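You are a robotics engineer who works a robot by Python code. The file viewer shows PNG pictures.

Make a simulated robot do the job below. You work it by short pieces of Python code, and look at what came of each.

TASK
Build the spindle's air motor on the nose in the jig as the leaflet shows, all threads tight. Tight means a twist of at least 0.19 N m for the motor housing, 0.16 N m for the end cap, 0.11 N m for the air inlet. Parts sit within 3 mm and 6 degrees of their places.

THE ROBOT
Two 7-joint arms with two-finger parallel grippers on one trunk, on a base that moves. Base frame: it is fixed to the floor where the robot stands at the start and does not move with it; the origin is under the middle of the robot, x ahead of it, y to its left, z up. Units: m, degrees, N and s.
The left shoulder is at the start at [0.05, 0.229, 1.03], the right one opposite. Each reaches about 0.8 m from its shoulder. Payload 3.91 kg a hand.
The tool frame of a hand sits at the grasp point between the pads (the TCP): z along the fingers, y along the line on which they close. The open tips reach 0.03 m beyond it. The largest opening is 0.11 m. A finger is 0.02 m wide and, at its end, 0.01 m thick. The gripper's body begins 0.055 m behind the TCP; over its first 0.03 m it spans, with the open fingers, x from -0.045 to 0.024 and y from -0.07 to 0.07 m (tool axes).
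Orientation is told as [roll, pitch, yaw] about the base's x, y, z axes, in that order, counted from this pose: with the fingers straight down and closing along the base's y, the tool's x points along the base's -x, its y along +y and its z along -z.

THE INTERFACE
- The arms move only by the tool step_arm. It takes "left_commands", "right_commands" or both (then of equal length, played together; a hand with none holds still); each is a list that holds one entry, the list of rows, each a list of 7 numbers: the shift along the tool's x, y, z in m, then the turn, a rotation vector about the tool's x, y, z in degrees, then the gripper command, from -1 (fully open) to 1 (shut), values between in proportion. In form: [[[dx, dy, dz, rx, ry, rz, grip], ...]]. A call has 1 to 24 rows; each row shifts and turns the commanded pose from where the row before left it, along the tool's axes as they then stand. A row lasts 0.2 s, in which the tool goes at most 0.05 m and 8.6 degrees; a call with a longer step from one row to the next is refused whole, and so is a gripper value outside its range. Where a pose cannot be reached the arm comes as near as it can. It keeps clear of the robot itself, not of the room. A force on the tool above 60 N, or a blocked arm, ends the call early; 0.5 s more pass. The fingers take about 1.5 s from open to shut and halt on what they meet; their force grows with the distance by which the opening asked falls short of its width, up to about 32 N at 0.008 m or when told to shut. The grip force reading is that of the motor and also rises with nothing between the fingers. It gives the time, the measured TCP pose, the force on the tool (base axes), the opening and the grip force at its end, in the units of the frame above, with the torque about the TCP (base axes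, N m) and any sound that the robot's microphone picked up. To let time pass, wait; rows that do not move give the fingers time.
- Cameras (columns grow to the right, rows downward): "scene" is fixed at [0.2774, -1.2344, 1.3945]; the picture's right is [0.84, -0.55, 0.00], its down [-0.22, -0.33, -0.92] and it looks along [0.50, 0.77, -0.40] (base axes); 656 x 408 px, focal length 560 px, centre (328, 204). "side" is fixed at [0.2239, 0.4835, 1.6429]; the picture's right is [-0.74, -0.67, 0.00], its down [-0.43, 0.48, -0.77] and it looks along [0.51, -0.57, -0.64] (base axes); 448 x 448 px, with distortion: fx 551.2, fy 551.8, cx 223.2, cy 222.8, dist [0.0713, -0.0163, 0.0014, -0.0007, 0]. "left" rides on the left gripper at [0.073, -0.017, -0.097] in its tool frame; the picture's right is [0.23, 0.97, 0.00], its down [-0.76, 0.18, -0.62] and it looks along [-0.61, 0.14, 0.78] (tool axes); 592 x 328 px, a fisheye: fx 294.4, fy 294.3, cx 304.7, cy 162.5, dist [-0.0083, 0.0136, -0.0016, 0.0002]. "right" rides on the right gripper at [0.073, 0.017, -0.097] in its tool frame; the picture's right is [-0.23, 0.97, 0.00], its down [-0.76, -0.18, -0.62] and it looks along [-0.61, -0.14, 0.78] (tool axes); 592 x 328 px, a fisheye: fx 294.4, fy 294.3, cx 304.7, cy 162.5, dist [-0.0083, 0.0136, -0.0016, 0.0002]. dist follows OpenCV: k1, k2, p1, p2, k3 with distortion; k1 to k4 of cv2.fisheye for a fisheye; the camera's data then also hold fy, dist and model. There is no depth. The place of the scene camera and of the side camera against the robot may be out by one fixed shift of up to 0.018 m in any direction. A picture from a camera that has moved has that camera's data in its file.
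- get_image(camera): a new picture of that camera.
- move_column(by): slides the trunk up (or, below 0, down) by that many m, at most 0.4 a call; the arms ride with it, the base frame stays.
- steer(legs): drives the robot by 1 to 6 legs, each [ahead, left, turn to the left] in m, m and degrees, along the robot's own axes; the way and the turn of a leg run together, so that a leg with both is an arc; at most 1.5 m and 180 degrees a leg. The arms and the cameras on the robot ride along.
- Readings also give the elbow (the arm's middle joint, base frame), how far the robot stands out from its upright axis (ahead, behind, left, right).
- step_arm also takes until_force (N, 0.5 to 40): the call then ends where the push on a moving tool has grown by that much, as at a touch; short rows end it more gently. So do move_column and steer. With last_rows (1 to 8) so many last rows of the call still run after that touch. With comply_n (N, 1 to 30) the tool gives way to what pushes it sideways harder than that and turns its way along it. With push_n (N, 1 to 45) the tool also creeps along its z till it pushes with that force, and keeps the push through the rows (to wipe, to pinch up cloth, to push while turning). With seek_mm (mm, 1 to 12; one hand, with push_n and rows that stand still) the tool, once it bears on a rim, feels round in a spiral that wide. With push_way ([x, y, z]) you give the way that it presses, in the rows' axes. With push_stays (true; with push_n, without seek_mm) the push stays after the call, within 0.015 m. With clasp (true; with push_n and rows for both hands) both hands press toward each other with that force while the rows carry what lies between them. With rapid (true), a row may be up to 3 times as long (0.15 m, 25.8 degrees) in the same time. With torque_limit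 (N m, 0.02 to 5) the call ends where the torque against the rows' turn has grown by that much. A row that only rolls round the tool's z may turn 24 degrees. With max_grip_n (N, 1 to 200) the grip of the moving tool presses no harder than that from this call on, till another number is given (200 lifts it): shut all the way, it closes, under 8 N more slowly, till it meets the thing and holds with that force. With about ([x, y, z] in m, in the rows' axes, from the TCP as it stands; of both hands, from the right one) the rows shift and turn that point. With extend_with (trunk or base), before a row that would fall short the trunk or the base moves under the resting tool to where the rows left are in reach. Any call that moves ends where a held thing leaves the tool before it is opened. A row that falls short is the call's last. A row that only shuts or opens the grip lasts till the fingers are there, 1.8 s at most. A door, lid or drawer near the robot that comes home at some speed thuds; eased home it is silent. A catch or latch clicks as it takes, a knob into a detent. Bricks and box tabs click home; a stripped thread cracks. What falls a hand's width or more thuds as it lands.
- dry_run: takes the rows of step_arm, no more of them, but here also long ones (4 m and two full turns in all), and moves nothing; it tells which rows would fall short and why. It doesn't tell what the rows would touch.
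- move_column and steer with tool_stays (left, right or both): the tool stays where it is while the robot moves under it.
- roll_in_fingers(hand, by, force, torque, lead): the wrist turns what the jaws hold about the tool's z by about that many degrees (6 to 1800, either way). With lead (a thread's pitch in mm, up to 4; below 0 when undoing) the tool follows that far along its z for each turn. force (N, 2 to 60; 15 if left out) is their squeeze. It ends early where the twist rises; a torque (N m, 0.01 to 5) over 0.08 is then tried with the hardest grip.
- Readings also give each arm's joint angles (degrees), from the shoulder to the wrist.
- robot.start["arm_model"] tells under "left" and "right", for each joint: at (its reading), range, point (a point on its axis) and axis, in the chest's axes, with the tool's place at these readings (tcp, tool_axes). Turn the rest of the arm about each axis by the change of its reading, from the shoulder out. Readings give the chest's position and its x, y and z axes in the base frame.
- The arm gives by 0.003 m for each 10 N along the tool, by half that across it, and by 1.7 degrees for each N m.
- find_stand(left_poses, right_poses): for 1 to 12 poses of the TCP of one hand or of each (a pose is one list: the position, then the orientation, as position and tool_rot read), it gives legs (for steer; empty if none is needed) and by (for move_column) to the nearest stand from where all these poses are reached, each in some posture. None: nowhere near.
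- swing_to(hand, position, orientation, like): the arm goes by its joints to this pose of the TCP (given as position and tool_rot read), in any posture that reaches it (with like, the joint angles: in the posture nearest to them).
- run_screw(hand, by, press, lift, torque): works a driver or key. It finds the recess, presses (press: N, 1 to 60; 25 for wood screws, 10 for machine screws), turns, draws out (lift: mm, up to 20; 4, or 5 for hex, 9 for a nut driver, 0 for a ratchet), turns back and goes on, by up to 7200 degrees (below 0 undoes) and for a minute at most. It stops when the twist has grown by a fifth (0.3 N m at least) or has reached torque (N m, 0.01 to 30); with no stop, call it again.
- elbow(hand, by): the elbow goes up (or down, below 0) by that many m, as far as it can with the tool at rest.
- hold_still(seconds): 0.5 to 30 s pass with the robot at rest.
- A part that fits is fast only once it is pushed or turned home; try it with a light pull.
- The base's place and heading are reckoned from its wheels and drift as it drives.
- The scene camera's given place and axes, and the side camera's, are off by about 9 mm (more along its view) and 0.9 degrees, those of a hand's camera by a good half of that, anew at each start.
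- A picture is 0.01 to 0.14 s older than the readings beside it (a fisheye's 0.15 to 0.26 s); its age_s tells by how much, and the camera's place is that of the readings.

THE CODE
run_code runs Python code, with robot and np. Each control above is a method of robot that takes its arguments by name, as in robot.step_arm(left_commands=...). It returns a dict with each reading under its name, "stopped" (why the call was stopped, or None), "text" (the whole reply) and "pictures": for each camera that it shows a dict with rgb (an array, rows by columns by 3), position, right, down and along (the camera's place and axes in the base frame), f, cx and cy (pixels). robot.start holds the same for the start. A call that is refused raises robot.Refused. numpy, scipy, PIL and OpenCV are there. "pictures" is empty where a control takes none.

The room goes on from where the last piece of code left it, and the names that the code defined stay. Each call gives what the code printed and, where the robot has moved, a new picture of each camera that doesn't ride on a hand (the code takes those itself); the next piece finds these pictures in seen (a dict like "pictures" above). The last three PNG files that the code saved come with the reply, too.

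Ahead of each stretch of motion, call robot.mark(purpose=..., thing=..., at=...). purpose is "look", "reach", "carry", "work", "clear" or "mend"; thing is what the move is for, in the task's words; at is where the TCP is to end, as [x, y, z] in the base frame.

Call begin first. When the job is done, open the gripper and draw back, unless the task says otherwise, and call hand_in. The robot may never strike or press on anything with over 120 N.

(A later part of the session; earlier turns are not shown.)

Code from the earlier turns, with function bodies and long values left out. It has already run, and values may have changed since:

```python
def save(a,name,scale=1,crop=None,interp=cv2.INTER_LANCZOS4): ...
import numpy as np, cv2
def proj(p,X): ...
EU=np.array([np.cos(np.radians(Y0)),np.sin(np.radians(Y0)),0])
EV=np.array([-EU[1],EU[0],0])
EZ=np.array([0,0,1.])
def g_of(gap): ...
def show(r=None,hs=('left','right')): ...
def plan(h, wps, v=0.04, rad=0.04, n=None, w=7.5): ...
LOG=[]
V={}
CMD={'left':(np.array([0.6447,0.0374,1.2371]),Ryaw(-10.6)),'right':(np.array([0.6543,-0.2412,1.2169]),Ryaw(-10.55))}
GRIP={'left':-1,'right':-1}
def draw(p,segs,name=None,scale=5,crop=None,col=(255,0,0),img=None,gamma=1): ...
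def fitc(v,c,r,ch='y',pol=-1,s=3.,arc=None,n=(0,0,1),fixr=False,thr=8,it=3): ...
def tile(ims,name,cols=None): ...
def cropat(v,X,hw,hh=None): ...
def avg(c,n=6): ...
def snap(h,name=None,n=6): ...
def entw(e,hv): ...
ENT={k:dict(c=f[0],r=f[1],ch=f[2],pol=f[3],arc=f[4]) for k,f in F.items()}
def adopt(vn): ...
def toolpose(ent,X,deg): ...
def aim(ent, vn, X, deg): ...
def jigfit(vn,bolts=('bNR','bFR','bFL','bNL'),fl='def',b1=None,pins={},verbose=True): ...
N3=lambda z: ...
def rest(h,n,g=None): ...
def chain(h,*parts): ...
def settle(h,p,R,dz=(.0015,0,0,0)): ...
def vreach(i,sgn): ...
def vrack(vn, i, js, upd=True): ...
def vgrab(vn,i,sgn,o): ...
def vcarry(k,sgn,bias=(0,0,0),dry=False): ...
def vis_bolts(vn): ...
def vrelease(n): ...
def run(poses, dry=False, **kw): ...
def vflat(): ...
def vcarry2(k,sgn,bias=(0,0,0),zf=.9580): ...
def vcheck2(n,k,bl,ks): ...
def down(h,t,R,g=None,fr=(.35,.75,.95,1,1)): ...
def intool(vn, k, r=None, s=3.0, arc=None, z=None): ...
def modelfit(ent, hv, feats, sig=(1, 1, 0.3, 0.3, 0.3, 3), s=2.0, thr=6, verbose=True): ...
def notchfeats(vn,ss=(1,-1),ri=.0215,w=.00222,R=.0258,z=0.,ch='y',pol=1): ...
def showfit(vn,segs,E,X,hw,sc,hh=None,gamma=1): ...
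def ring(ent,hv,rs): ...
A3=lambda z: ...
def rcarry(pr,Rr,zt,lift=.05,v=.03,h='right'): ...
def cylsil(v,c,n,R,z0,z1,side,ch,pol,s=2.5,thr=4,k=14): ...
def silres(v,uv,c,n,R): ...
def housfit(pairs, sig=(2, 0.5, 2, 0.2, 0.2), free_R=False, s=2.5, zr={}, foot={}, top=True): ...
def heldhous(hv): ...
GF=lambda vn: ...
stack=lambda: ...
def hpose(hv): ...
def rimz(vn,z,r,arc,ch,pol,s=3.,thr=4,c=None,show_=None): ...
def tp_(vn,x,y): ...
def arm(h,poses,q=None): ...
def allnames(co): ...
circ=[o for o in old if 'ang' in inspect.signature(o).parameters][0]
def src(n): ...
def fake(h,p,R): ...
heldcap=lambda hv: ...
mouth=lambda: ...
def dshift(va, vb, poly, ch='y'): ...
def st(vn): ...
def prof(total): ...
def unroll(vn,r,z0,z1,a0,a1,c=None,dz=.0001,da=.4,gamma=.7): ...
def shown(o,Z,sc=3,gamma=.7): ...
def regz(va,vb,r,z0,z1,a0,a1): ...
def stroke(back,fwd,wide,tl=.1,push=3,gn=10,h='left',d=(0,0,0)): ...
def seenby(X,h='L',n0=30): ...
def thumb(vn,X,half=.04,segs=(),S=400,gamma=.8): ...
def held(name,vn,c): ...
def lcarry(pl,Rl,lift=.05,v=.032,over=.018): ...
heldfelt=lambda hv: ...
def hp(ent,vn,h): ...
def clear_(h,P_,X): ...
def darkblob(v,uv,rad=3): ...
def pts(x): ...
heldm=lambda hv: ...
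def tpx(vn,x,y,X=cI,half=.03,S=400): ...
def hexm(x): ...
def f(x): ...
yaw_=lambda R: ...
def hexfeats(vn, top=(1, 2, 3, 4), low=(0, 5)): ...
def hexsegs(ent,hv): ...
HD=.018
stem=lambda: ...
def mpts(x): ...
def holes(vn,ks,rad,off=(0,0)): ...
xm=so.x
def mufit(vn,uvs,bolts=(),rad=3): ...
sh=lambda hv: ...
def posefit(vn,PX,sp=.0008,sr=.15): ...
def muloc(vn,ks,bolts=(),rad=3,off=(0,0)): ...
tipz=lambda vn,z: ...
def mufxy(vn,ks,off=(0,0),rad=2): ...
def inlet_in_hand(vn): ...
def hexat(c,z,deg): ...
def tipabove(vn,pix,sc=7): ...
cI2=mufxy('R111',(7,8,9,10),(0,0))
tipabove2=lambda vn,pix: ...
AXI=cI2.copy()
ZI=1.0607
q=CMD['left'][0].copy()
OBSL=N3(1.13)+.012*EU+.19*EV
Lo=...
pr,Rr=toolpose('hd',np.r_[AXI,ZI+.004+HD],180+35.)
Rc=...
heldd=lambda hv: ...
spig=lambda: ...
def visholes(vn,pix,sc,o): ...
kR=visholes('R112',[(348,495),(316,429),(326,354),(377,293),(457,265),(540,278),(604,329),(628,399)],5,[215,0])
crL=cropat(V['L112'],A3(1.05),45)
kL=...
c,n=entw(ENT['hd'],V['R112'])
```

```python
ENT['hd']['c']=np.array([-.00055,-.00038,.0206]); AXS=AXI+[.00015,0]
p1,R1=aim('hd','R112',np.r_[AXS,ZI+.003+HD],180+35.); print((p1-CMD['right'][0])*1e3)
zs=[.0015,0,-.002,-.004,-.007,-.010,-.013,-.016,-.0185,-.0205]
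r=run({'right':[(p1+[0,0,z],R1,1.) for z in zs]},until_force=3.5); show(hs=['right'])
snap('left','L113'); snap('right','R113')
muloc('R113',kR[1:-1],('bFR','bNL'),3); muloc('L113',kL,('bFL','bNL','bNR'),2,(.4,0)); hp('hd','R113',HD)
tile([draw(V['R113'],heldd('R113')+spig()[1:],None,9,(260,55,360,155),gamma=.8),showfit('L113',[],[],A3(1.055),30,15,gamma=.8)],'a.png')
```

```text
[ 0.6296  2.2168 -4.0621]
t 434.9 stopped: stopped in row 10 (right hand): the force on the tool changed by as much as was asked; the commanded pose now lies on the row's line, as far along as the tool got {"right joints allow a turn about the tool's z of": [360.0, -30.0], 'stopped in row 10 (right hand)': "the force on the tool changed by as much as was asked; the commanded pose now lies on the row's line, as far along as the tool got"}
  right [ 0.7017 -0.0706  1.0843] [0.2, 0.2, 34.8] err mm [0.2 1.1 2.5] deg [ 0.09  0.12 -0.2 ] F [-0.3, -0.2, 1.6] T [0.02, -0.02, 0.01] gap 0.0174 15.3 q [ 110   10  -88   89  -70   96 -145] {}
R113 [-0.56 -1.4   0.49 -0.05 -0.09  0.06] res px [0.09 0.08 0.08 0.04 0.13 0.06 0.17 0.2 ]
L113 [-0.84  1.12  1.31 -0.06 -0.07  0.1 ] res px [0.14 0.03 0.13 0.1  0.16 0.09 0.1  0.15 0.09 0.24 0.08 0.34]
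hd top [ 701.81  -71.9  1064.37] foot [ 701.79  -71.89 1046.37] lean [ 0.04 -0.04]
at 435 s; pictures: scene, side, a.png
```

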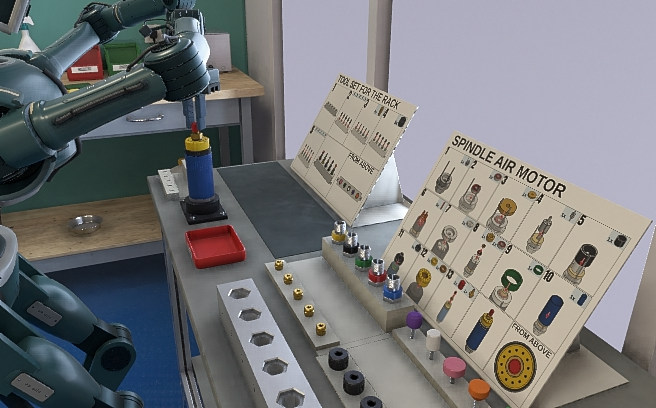

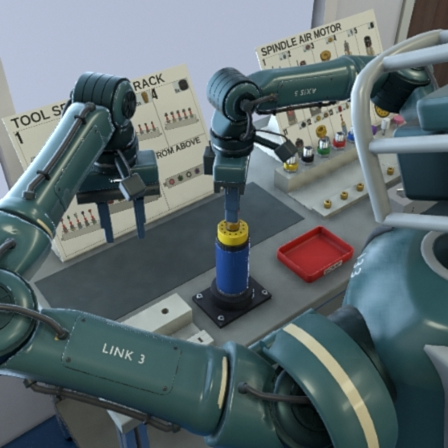

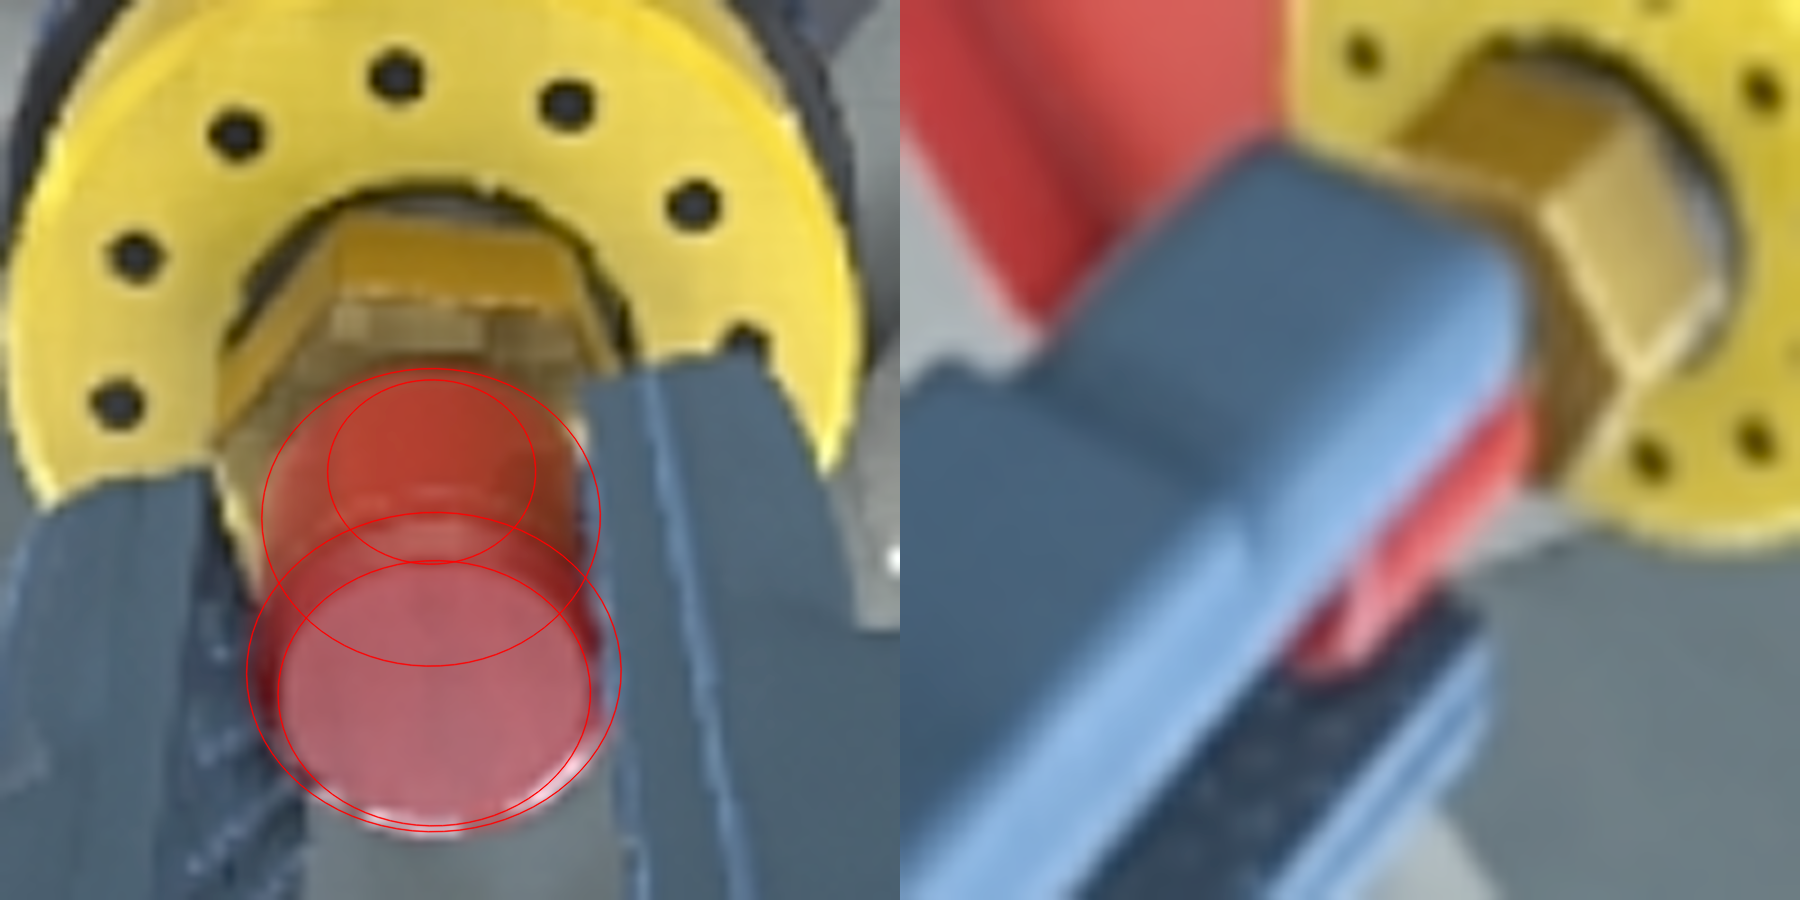

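```python
adopt('R113'); p1,R1=CMD['right']
robot.mark(purpose='work',thing='dust cap',at=[float(p1[0]),float(p1[1]),float(p1[2]-.001)])
zs=[-.0012,-.0024,-.0036,-.0048,-.006,-.007]
r=run({'right':[(p1+[0,0,z],R1,1.) for z in zs]},until_force=12); show(hs=['right'])
snap('left','L114'); snap('right','R114')
muloc('R114',kR[1:-1],('bFR','bNL'),3); muloc('L114',[k for k in kL][2:],('bFL','bNL','bNR'),2,(.4,0)); hp('hd','R114',HD)
for vn in('R113','R114'):
    v=V[vn]; c_,rr,uv,rms=fitc(v,v['tp']+v['tR']@[-.0009,-.0004,.0208],.0075,'g',-1,3,[(-70,70),(130,230)],n=-v['tR'][:,2],thr=4); print(vn,round(rr*1e3,2),np.round(v['tR'].T@(c_-v['tp'])*1e3,2))
tile([draw(V['R114'],heldd('R114'),None,9,(260,55,360,155),gamma=.8),showfit('L114',[],[],A3(1.055),30,15,gamma=.8)],'a.png')
```

```text
t 436.5 stopped: None {"right joints allow a turn about the tool's z of": [360.0, -30.0], 'heard': 'snap'}
  right [ 0.7012 -0.0702  1.0829] [0.1, 0.0, 34.9] err mm [-0.   1.7  4.9] deg [ 0.08 -0.14  0.02] F [1.1, -0.9, 12.5] T [-0.04, 0.03, 0.02] gap 0.0176 15.6 q [ 110   10  -88   89  -70   96 -144] {}
R114 [-0.96 -1.39  1.86  0.06 -0.11 -0.04] res px [0.06 0.1  0.04 0.07 0.06 0.11 0.18 0.21]
L114 [-1.36  0.42  1.66 -0.04 -0.06  0.07] res px [0.12 0.08 0.12 0.09 0.07 0.21 0.19 0.25 0.2  0.2 ]
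hd top [ 701.81  -71.79 1063.49] foot [ 701.88  -71.76 1045.49] lean [-0.23 -0.11]
R113 7.71 [-1.2  -0.41 20.8 ]
R114 7.7 [-1.37 -0.46 20.8 ]
at 436 s; pictures: scene, side, a.png
```

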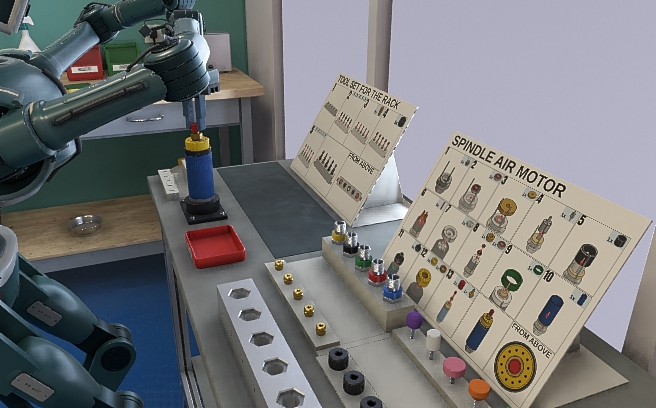

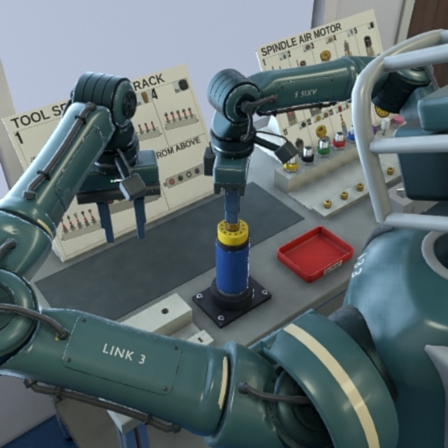

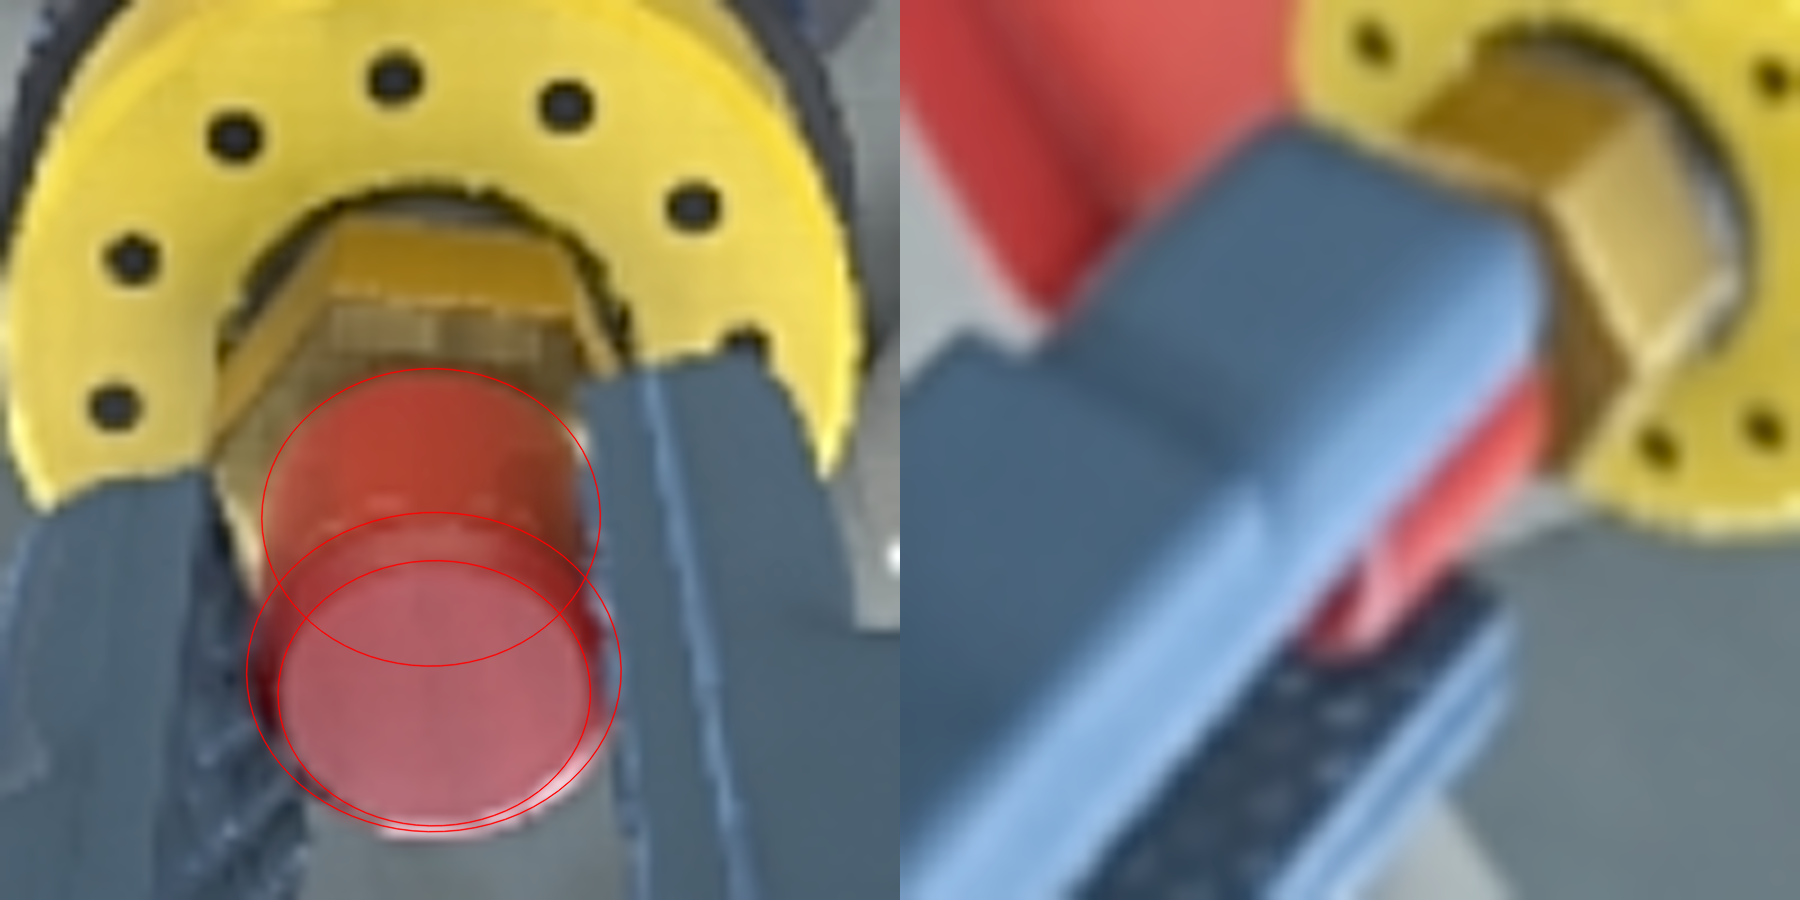

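```python
q=CMD['right'][0].copy(); q[2]+=.0055; END=N3(1.14)+.005*EU-.21*EV
Re=chain('right',lambda:[(q,CMD['right'][1],1.)],lambda:rest('right',1,g_of(.04)),lambda:[(q+[0,0,.012],CMD['right'][1],GRIP['right'])],lambda:plan('right',[(q+[0,0,.038],None,None),(END,14,.09)],v=.028,rad=.015))
Re=[(p,R,g_ if i>4 or i==0 else g_of(.04)) for i,(p,R,g_) in enumerate(Re)]
print([np.round(R.T@(np.r_[AXI,1.0637]-p)*1e3).astype(int).tolist() for p,R,g_ in Re])
Le=rest('left',5)+rest('left',len(Re)-5,g_of(.09))
robot.mark(purpose='clear',thing='dust cap',at=[float(x) for x in END])
r=run({'right':list(Re)+[Re[-1]],'left':list(Le)+[Le[-1]]}); show()
snap('left','L115'); snap('right','R115')
tile([showfit('L115',[],[],A3(.98),85,5,gamma=.85),showfit('R115',[],[],A3(.98),85,5,gamma=.85)],'a.png')
sc=avg('scene',4); sd=avg('side',4); save(sc['rgb'],'b.png',2); save(sd['rgb'],'c.png',2)
```

```text
[[-1, 0, 20], [-1, 0, 20], [-1, 0, 32], [-1, 0, 47], [-13, 13, 59], [-30, 35, 62], [-44, 57, 64], [-56, 82, 66], [-66, 107, 69], [-74, 133, 71], [-79, 161, 74], [-82, 182, 75], [-82, 193, 76]]
t 439.9 stopped: None {"left joints allow a turn about the tool's z of": [200.0, -150.0], "right joints allow a turn about the tool's z of": [340.0, -30.0]}
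  left [0.7501 0.1136 1.1277] [-0.1, 0.1, -36.1] err mm [ 0.9  0.6 -2.3] deg [-0.02  0.14 -0.1 ] F [-0.4, 0.6, -0.2] T [0.0, -0.01, 0.0] gap 0.0898 0.1 q [ 121   48  -94  102  114 -104   30] {}
  right [ 0.669  -0.2784  1.1394] [-0.2, 0.2, 14.0] err mm [ 0.3  0.5 -0.6] deg [-0.24  0.15  0.  ] F [-0.2, 0.6, 0.6] T [-0.02, 0.02, -0.02] gap 0.0894 0.1 q [ 116   43  -86  101  -66  107 -142] {}
at 440 s; pictures: scene, side, a.png, b.png, c.png
```

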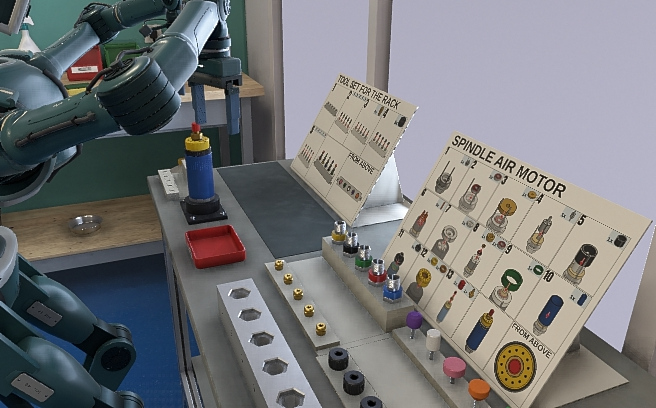

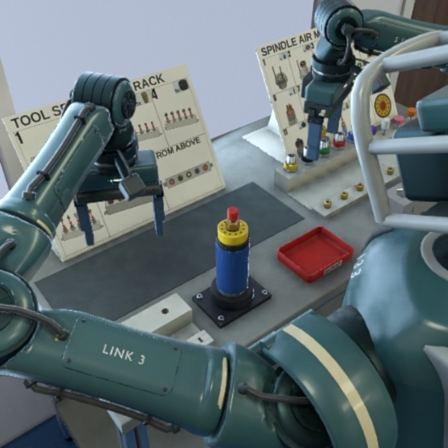

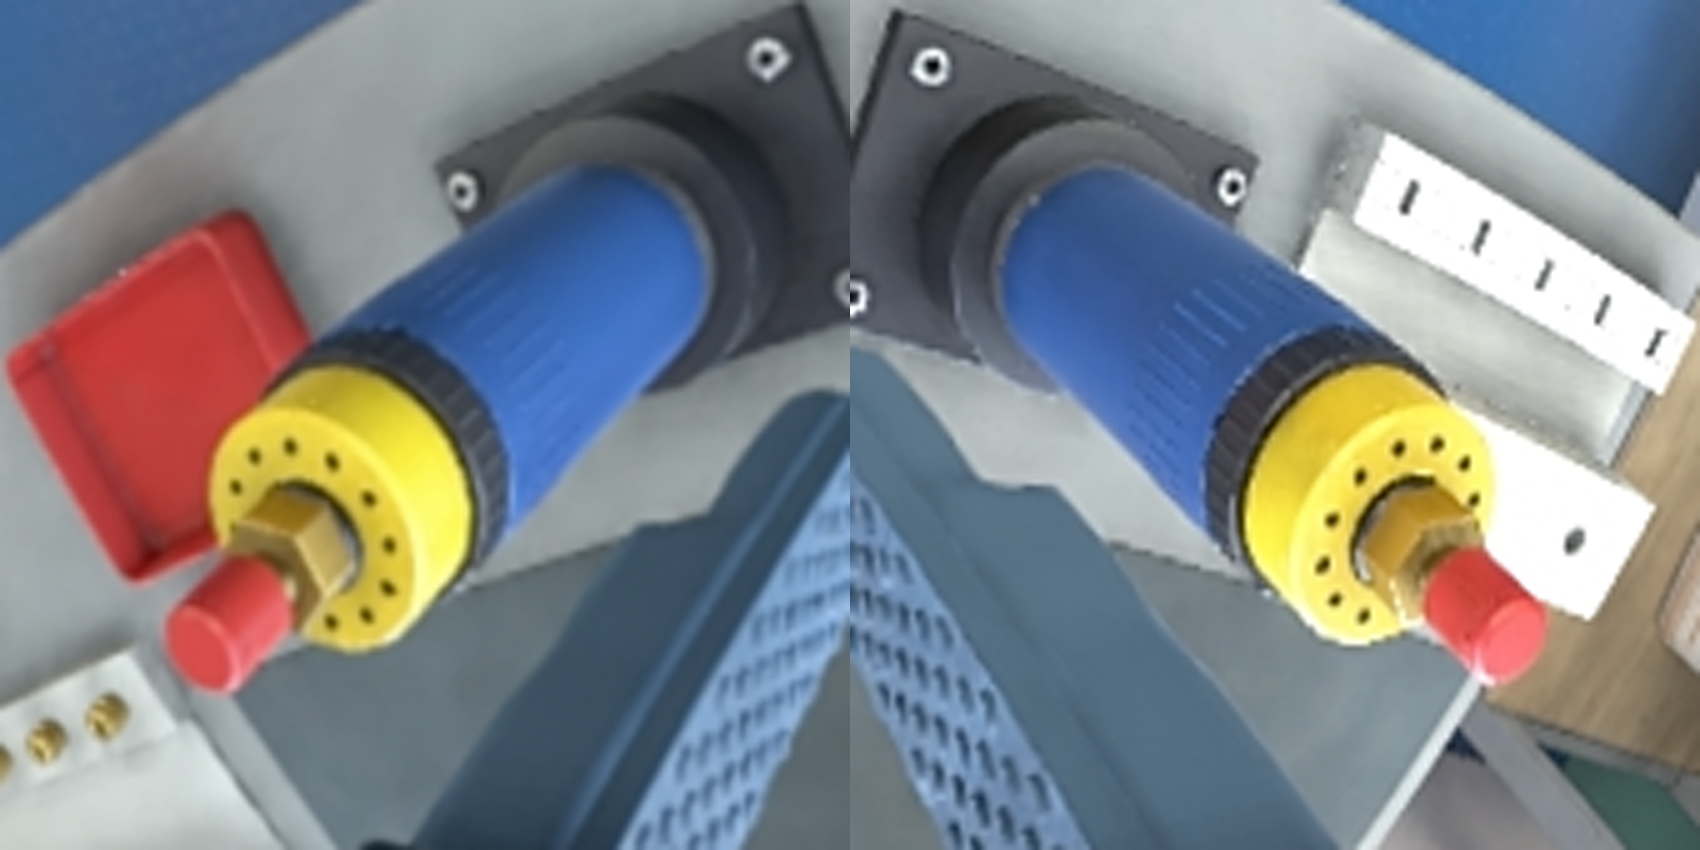

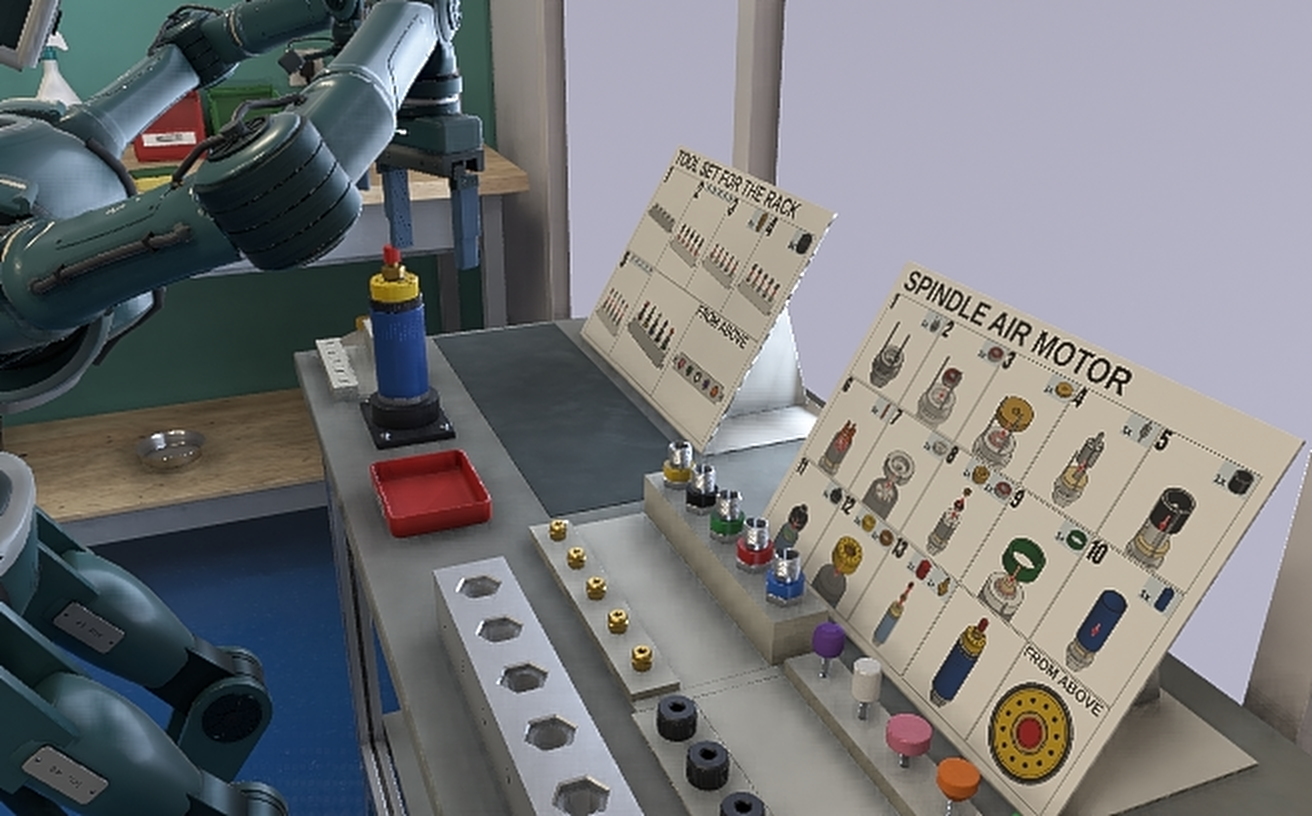

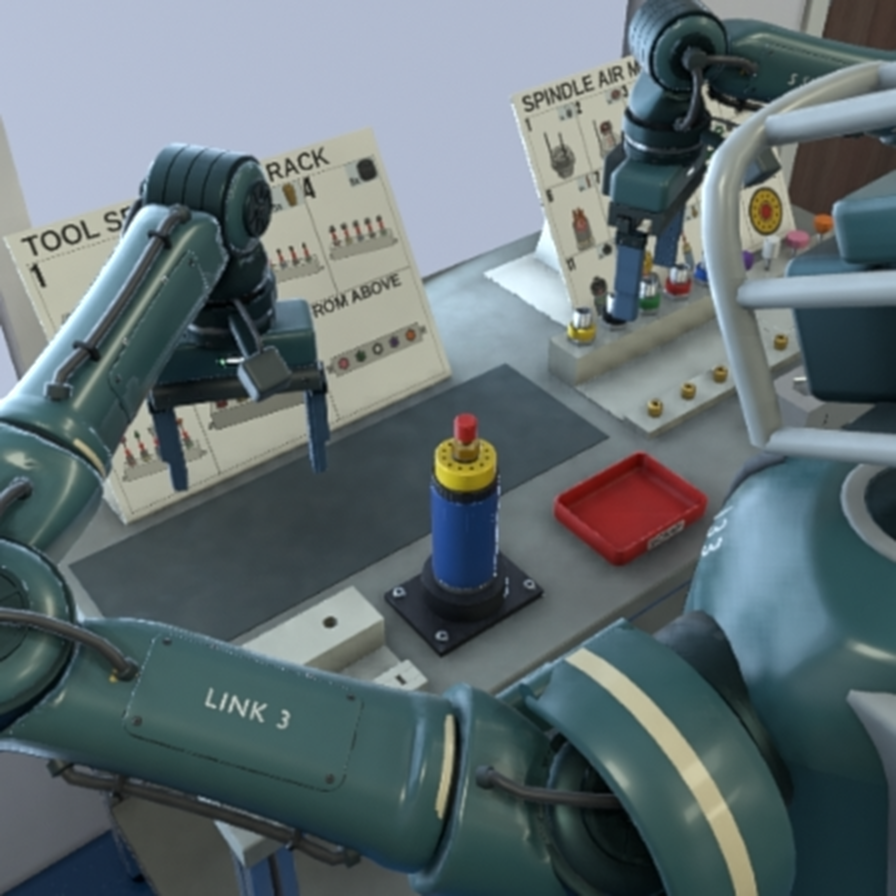

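```python
jigfit('R115',('bNR','bFR','bNL'),None,None,{}); jigfit('L115',('bNR','bFL','bNL'),None,None,{})
c=mufxy('R115',(7,8,9,10,11,0))
print('housing foot',rimz('R115',.892,.030,[(-60,50)],'bg',-1),'dust cap top',rimz('L115',1.0635,.0075,[(-60,60)],'g',-1,c=c,s=2),rimz('R115',1.0635,.0075,[(-60,60)],'g',-1,c=c,s=2))
print([(l.get('time_s'),l['heard']) for l in LOG if 'heard' in l])
print(max(float(np.linalg.norm(l[h+'_ft_force'])) for l in LOG for h in('left','right') if h+'_ft_force' in l))
```

```text
resid {}
  view R115 [ 0.37  0.04 -0.11] [-0.04 -0.07 -0.01] vs cmd [ 1.52  0.62 -0.81] [-0.22  0.09 -0.05]
resid {}
  view L115 [ 0.17 -0.19  0.21] [-0.06 -0.03  0.02] vs cmd [ 1.12  0.63 -1.64] [-0.03  0.11 -0.02]
R115 cover [702.06 -71.96 177.06] 0.08
housing foot (np.float64(892.71), 55) dust cap top (np.float64(1061.2), 60) (np.float64(1062.27), 60)
[(356.6, 'snap'), (436.5, 'snap')]
12.580540528928001
at 440 s; pictures: none, as the robot has not moved
```

Request:
hand_in()

```text
Handed in.
```

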